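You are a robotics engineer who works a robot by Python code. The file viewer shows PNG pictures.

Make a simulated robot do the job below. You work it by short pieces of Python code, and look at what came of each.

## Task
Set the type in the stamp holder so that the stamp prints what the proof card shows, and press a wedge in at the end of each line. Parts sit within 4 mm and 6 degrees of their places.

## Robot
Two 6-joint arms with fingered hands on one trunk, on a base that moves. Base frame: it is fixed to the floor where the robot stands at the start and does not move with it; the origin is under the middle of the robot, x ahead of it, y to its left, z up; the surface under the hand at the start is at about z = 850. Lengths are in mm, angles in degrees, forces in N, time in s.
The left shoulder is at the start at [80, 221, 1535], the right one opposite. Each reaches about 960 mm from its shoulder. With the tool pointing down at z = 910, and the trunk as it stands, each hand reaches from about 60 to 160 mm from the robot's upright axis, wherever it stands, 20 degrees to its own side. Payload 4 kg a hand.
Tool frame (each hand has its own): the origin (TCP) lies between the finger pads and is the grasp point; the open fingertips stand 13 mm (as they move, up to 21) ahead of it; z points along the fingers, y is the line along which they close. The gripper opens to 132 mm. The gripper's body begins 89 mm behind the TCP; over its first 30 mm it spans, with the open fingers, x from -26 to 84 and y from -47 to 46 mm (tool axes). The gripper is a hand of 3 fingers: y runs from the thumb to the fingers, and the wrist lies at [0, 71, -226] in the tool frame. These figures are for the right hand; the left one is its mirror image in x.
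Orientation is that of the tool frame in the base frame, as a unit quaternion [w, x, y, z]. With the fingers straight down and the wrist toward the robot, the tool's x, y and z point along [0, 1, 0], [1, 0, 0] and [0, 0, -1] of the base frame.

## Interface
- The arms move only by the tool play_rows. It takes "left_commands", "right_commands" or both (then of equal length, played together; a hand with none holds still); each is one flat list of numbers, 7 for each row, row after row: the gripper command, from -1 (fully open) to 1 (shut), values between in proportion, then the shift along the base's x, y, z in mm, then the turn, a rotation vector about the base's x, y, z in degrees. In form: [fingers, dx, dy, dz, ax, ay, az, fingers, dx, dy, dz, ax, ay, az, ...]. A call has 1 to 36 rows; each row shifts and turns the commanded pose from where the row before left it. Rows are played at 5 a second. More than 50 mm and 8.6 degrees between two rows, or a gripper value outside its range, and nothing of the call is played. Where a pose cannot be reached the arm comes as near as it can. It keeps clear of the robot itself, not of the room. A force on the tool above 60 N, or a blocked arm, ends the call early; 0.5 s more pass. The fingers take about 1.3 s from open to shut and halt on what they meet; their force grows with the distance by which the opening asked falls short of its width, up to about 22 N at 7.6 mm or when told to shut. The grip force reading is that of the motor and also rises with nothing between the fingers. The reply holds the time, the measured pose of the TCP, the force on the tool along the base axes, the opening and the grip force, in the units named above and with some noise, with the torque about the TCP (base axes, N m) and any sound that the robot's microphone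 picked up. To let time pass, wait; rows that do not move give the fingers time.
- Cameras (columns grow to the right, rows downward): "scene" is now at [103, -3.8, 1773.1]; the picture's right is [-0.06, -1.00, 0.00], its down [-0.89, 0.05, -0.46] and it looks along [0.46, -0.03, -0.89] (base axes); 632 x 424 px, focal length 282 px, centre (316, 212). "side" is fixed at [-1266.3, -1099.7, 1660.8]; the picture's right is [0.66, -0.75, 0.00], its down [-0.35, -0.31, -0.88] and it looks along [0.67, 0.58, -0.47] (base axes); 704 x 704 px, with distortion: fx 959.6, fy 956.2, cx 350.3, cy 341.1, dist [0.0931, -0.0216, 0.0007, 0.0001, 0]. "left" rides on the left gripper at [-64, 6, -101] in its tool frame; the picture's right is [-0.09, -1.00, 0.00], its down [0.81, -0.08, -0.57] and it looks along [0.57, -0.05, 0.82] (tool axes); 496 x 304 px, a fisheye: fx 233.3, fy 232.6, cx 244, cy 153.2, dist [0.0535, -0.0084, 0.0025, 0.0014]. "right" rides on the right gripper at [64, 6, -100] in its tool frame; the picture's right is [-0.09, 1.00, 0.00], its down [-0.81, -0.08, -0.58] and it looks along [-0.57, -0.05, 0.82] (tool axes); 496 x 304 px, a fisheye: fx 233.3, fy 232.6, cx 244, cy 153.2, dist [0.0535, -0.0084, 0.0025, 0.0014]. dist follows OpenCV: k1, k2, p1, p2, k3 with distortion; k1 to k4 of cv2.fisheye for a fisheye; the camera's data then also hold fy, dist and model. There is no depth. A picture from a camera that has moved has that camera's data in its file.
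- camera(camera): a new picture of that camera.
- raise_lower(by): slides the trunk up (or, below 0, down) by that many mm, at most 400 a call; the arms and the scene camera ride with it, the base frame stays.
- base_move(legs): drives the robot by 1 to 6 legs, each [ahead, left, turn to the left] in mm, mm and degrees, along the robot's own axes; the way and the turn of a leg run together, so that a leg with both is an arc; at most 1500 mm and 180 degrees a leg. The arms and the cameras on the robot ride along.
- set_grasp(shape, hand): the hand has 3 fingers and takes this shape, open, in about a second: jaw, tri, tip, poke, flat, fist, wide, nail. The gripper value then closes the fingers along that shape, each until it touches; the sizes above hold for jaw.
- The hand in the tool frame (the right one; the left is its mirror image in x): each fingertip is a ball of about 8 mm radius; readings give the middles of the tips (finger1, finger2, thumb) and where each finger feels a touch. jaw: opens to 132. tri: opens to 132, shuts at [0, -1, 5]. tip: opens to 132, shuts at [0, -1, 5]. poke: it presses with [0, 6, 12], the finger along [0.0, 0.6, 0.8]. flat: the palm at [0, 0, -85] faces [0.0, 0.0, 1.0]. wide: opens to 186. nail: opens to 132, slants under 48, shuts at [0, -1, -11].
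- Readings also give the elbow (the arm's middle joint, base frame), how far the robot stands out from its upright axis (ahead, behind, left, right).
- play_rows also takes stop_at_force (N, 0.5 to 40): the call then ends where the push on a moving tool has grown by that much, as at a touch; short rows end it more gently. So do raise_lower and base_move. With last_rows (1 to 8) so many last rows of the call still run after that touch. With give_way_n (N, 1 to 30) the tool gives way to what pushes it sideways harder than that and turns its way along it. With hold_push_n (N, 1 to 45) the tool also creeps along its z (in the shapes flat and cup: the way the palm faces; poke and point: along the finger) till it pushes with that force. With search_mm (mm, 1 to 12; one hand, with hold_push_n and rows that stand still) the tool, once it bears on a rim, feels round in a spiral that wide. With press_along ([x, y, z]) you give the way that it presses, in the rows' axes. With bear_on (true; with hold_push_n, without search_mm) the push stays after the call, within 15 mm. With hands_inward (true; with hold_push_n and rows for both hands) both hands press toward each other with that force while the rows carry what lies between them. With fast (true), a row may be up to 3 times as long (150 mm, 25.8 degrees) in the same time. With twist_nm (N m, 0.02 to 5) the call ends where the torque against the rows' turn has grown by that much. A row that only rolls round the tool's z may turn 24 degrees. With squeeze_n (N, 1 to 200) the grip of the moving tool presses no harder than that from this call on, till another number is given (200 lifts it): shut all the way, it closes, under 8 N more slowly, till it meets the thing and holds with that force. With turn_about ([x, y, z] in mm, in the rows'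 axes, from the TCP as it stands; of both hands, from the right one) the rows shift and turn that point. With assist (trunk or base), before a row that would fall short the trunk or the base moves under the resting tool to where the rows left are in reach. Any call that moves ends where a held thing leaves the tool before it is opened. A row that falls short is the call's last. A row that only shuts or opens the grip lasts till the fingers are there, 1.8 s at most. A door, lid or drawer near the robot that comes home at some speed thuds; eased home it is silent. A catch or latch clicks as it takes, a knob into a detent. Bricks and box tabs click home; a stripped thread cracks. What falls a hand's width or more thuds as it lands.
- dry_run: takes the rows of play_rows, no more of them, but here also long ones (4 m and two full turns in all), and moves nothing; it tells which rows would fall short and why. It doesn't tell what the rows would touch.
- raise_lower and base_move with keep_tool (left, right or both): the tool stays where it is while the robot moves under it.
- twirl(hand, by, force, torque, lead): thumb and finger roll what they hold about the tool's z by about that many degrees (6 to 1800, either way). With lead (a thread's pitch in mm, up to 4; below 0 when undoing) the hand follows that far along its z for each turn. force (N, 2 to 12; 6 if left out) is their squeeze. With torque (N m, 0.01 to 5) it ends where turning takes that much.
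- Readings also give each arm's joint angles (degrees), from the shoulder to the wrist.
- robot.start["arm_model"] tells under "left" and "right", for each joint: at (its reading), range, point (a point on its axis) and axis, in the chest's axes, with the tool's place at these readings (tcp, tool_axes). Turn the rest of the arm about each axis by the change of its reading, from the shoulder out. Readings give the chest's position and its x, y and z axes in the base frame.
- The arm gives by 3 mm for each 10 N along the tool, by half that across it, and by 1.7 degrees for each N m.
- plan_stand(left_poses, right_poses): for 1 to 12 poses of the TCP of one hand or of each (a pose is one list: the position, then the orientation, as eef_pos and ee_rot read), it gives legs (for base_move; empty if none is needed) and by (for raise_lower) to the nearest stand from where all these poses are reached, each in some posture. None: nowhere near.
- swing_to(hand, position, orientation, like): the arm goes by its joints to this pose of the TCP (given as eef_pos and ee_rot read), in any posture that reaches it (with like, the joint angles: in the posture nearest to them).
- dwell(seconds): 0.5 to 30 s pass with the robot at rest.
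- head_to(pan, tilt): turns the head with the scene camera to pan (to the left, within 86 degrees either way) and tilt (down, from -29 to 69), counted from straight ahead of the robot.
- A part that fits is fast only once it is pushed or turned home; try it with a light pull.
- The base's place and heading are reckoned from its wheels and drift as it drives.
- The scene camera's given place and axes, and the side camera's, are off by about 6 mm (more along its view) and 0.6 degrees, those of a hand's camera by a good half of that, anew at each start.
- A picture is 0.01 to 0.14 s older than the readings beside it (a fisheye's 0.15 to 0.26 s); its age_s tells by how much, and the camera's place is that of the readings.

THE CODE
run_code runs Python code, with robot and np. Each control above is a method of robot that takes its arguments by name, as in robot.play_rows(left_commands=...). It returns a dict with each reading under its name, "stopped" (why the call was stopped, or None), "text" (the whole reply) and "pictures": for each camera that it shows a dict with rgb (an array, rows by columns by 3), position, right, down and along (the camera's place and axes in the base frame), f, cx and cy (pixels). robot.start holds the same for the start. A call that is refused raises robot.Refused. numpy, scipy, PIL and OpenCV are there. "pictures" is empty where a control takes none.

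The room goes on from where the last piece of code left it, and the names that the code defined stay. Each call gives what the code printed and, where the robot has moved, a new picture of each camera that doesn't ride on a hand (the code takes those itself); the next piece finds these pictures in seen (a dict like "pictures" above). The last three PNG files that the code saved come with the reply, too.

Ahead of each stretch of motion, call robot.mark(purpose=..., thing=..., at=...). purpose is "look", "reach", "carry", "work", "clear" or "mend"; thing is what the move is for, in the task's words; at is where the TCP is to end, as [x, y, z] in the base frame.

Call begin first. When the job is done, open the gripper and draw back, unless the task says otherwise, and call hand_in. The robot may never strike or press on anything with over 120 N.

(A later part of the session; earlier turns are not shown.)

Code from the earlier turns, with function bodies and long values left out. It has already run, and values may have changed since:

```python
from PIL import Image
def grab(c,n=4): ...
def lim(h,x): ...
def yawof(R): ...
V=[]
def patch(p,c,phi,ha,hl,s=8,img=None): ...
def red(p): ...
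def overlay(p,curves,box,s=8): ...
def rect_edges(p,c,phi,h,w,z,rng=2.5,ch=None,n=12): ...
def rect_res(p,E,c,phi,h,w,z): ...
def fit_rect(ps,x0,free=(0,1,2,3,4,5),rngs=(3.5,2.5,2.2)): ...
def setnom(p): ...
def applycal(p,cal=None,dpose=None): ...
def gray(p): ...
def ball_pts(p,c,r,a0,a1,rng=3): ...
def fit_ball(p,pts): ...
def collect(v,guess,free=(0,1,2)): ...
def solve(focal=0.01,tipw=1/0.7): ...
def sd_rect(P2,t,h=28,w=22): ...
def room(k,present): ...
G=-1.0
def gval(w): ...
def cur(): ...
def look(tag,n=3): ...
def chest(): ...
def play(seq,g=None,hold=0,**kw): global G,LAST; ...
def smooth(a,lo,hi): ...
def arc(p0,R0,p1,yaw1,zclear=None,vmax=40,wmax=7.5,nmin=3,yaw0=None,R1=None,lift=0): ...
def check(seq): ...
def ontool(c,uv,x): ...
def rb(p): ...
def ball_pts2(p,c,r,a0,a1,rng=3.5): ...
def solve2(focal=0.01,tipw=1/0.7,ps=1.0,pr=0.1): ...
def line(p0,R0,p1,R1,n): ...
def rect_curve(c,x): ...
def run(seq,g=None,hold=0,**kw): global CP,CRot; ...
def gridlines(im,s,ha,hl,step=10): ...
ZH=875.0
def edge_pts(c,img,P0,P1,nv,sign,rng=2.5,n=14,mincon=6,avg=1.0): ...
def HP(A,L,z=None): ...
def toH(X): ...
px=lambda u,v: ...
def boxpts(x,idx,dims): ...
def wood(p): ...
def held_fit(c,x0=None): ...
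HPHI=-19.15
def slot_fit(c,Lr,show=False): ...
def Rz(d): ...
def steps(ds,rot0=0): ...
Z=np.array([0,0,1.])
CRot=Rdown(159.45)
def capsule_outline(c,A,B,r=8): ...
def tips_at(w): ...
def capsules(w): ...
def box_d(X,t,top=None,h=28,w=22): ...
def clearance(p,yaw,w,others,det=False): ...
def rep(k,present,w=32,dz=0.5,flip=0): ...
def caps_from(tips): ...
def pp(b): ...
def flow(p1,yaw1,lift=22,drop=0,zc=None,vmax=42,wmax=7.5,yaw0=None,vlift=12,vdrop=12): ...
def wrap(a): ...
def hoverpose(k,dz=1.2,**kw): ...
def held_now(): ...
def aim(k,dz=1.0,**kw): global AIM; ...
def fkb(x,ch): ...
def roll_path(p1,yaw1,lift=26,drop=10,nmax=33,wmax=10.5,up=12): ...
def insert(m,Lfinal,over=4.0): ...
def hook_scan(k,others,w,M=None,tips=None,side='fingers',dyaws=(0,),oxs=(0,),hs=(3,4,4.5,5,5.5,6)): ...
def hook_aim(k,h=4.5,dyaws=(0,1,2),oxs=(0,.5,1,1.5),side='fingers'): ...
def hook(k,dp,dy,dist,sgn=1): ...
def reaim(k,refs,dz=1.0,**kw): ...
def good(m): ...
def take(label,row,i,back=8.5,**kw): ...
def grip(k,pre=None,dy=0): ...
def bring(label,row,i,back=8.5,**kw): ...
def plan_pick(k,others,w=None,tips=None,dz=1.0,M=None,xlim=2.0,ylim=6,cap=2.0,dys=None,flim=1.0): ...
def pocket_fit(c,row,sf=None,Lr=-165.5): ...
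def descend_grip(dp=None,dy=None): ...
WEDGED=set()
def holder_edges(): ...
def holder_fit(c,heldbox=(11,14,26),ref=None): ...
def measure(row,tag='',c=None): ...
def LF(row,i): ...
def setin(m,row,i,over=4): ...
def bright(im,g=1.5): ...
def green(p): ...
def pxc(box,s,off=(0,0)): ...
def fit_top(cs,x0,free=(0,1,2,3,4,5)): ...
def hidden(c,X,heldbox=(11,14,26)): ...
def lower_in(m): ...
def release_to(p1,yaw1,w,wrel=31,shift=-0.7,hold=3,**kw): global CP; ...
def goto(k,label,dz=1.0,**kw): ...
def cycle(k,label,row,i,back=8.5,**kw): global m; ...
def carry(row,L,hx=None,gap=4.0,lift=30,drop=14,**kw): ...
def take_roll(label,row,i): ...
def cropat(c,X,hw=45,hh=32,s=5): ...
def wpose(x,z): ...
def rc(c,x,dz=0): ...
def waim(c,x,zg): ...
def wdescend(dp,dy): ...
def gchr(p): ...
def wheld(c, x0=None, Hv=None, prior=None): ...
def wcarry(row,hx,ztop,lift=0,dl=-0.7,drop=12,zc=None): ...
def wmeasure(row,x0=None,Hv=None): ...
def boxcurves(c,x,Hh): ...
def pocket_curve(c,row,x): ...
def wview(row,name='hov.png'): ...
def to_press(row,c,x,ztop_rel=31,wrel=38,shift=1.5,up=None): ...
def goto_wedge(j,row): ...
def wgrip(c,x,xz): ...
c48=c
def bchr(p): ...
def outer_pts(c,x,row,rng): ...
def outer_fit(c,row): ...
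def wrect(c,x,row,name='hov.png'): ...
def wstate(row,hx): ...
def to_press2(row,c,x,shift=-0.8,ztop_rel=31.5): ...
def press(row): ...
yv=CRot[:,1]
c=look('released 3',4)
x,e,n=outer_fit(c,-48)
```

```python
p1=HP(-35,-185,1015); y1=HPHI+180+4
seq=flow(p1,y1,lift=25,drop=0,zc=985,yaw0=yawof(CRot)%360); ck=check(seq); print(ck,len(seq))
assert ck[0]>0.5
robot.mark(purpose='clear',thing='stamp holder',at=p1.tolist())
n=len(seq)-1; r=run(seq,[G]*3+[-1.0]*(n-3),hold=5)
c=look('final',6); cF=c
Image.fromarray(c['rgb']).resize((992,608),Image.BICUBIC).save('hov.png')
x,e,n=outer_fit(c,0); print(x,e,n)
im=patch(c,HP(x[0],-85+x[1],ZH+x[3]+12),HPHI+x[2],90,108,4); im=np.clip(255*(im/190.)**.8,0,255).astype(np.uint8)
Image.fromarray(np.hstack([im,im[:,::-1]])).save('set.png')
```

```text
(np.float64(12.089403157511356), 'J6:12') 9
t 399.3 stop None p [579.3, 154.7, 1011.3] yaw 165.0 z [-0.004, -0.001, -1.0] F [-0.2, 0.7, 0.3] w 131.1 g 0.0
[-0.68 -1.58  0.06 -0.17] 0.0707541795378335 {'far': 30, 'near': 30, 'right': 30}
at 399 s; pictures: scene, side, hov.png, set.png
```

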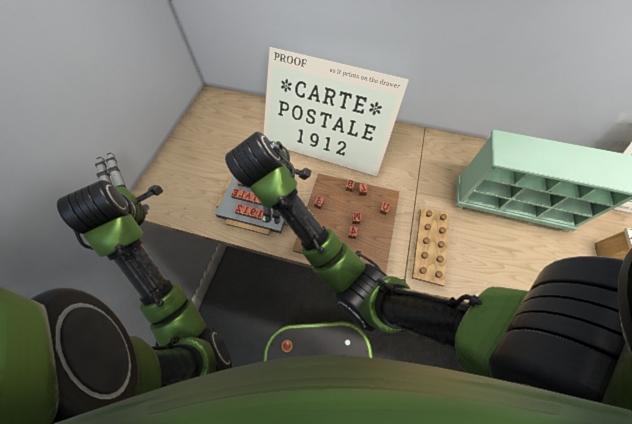

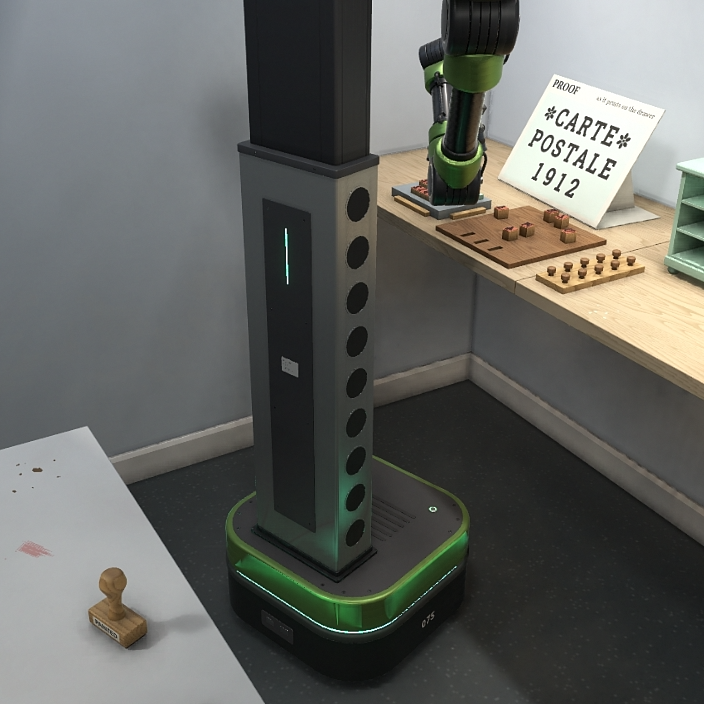

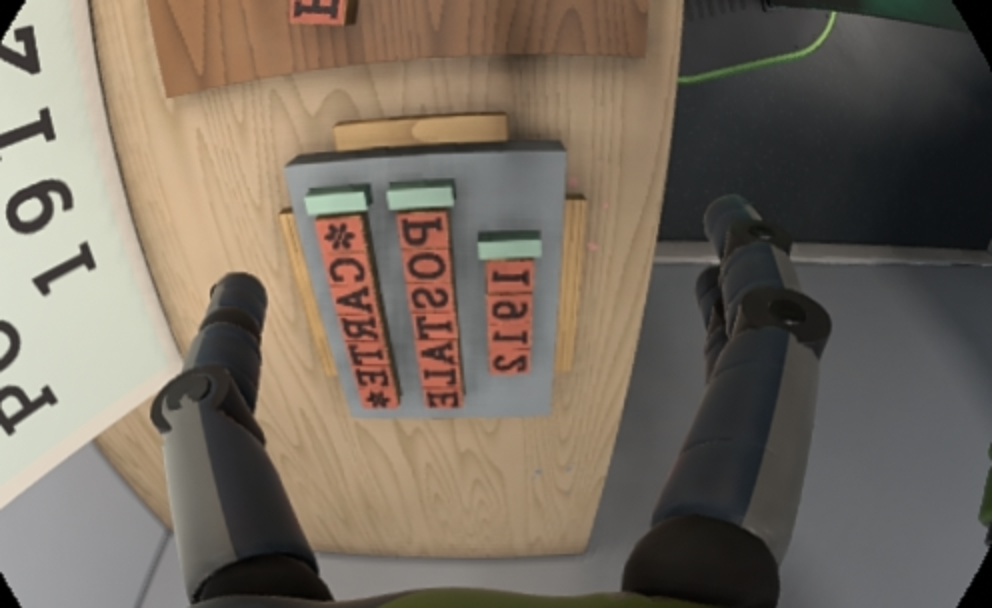

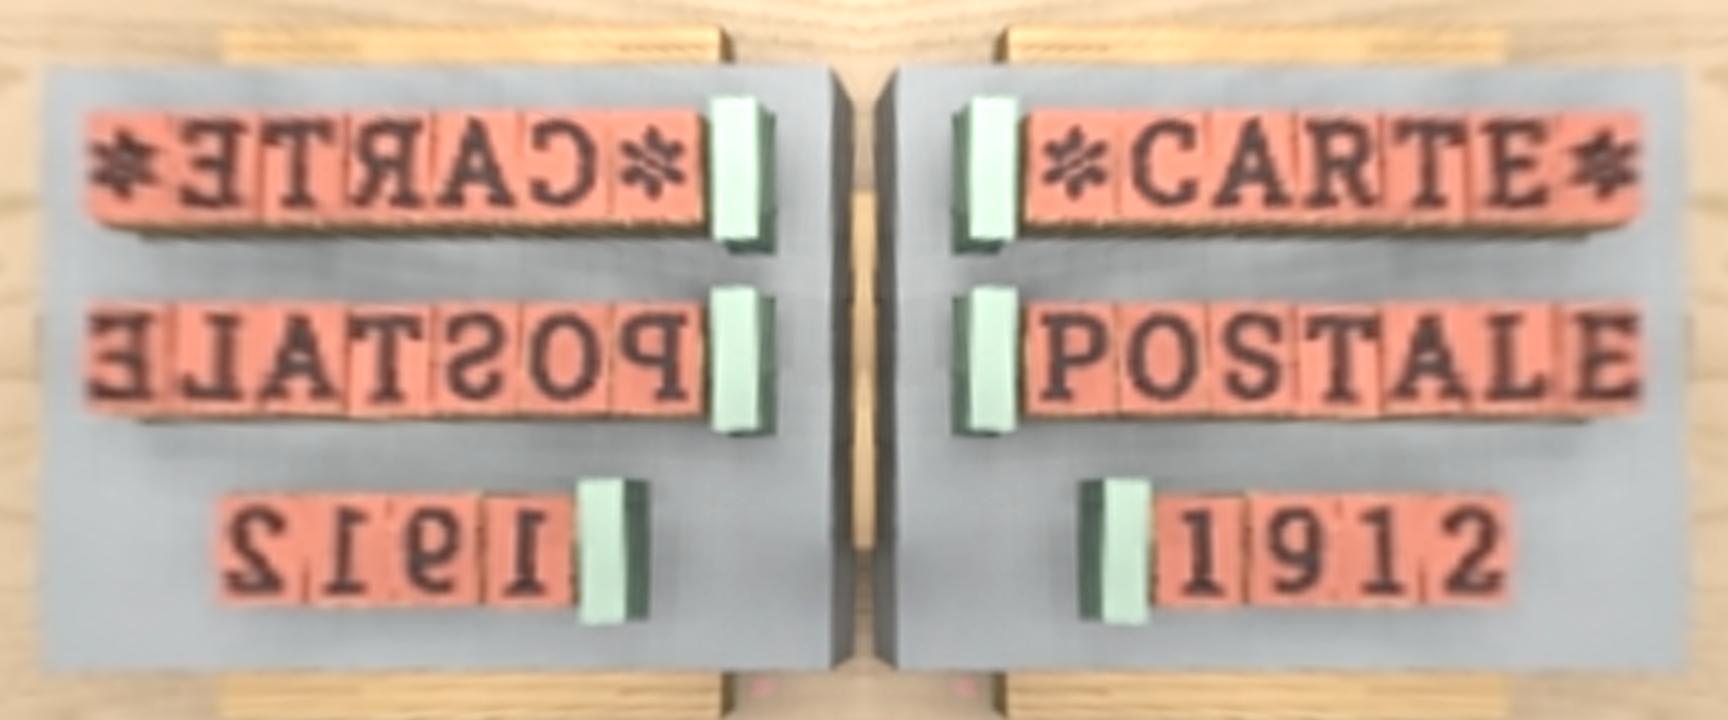

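```python
ims=[]
for p in V[7:16]:
    q=applycal(p); X=HP(48,LF(48,0),886.7); d=np.linalg.norm(q['position']-X)
    if d<160: ims.append(np.clip(255*(patch(q,X,HPHI,22,22,8)/190.)**.8,0,255).astype(np.uint8))
ims=ims[-3:]+[np.clip(255*(patch(c48,HP(48,LF(48,6),886.7),HPHI,22,22,8)/190.)**.8,0,255).astype(np.uint8)]
Image.fromarray(np.hstack(ims)).save('w.png')
sc=grab('scene',6); Image.fromarray(sc['rgb'][40:290,200:460]).resize((1040,1000),Image.BICUBIC).save('ws.png')
```

```text
at 399 s; pictures: w.png, ws.png
```

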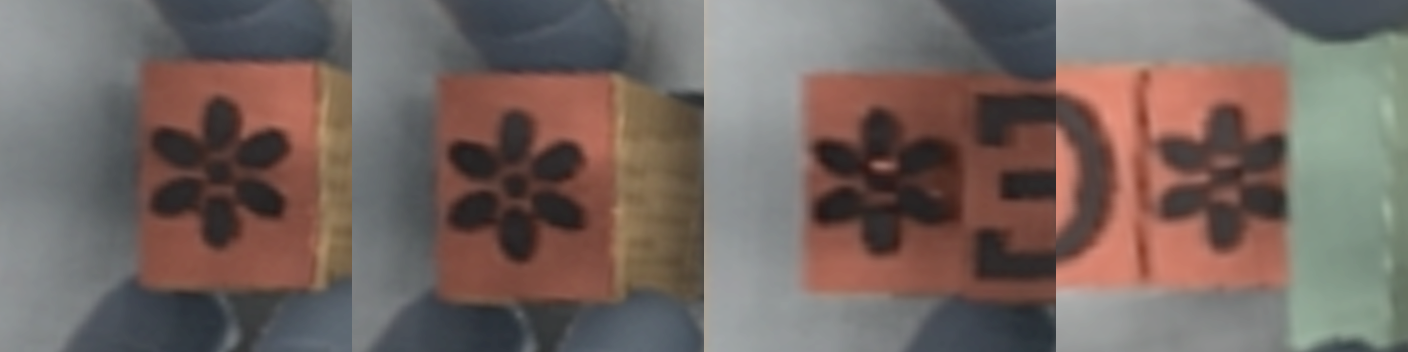

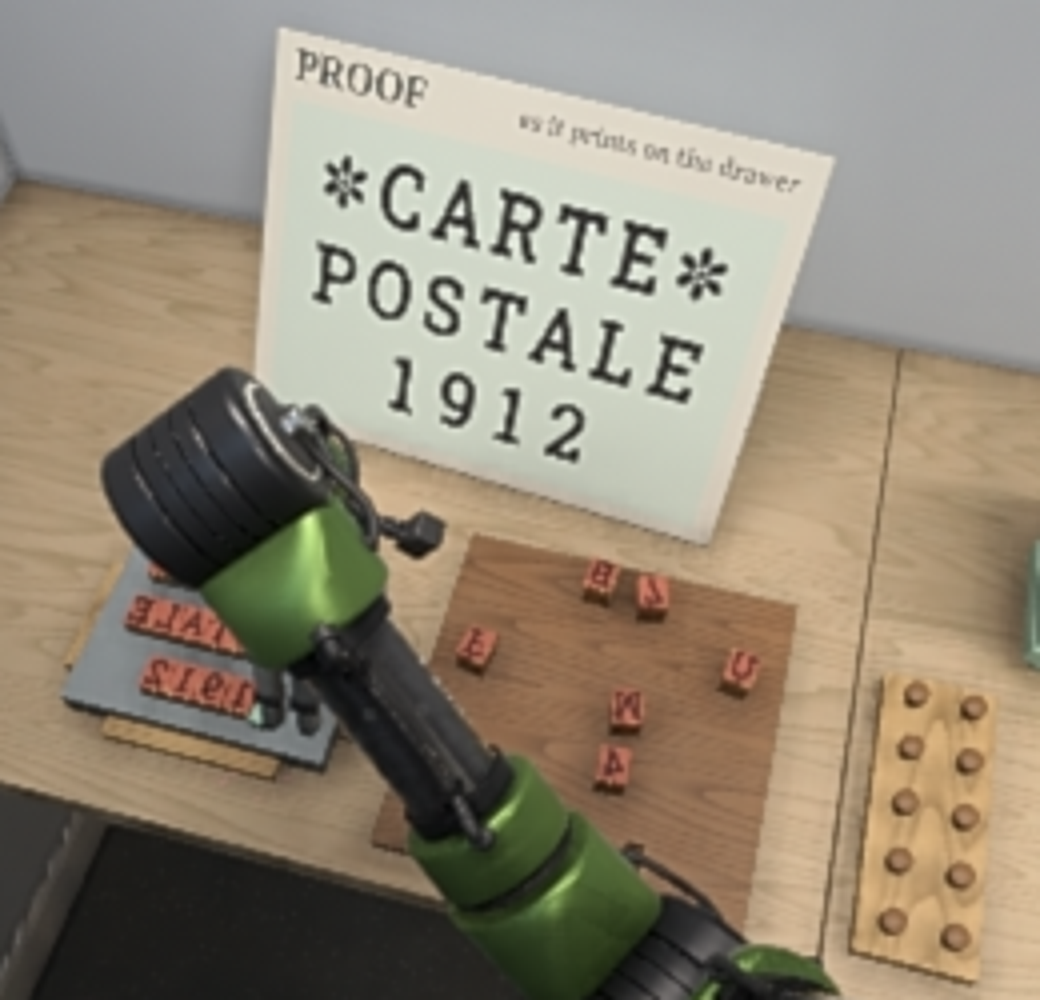

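Request:
hand_in()

```text
Handed in.
```

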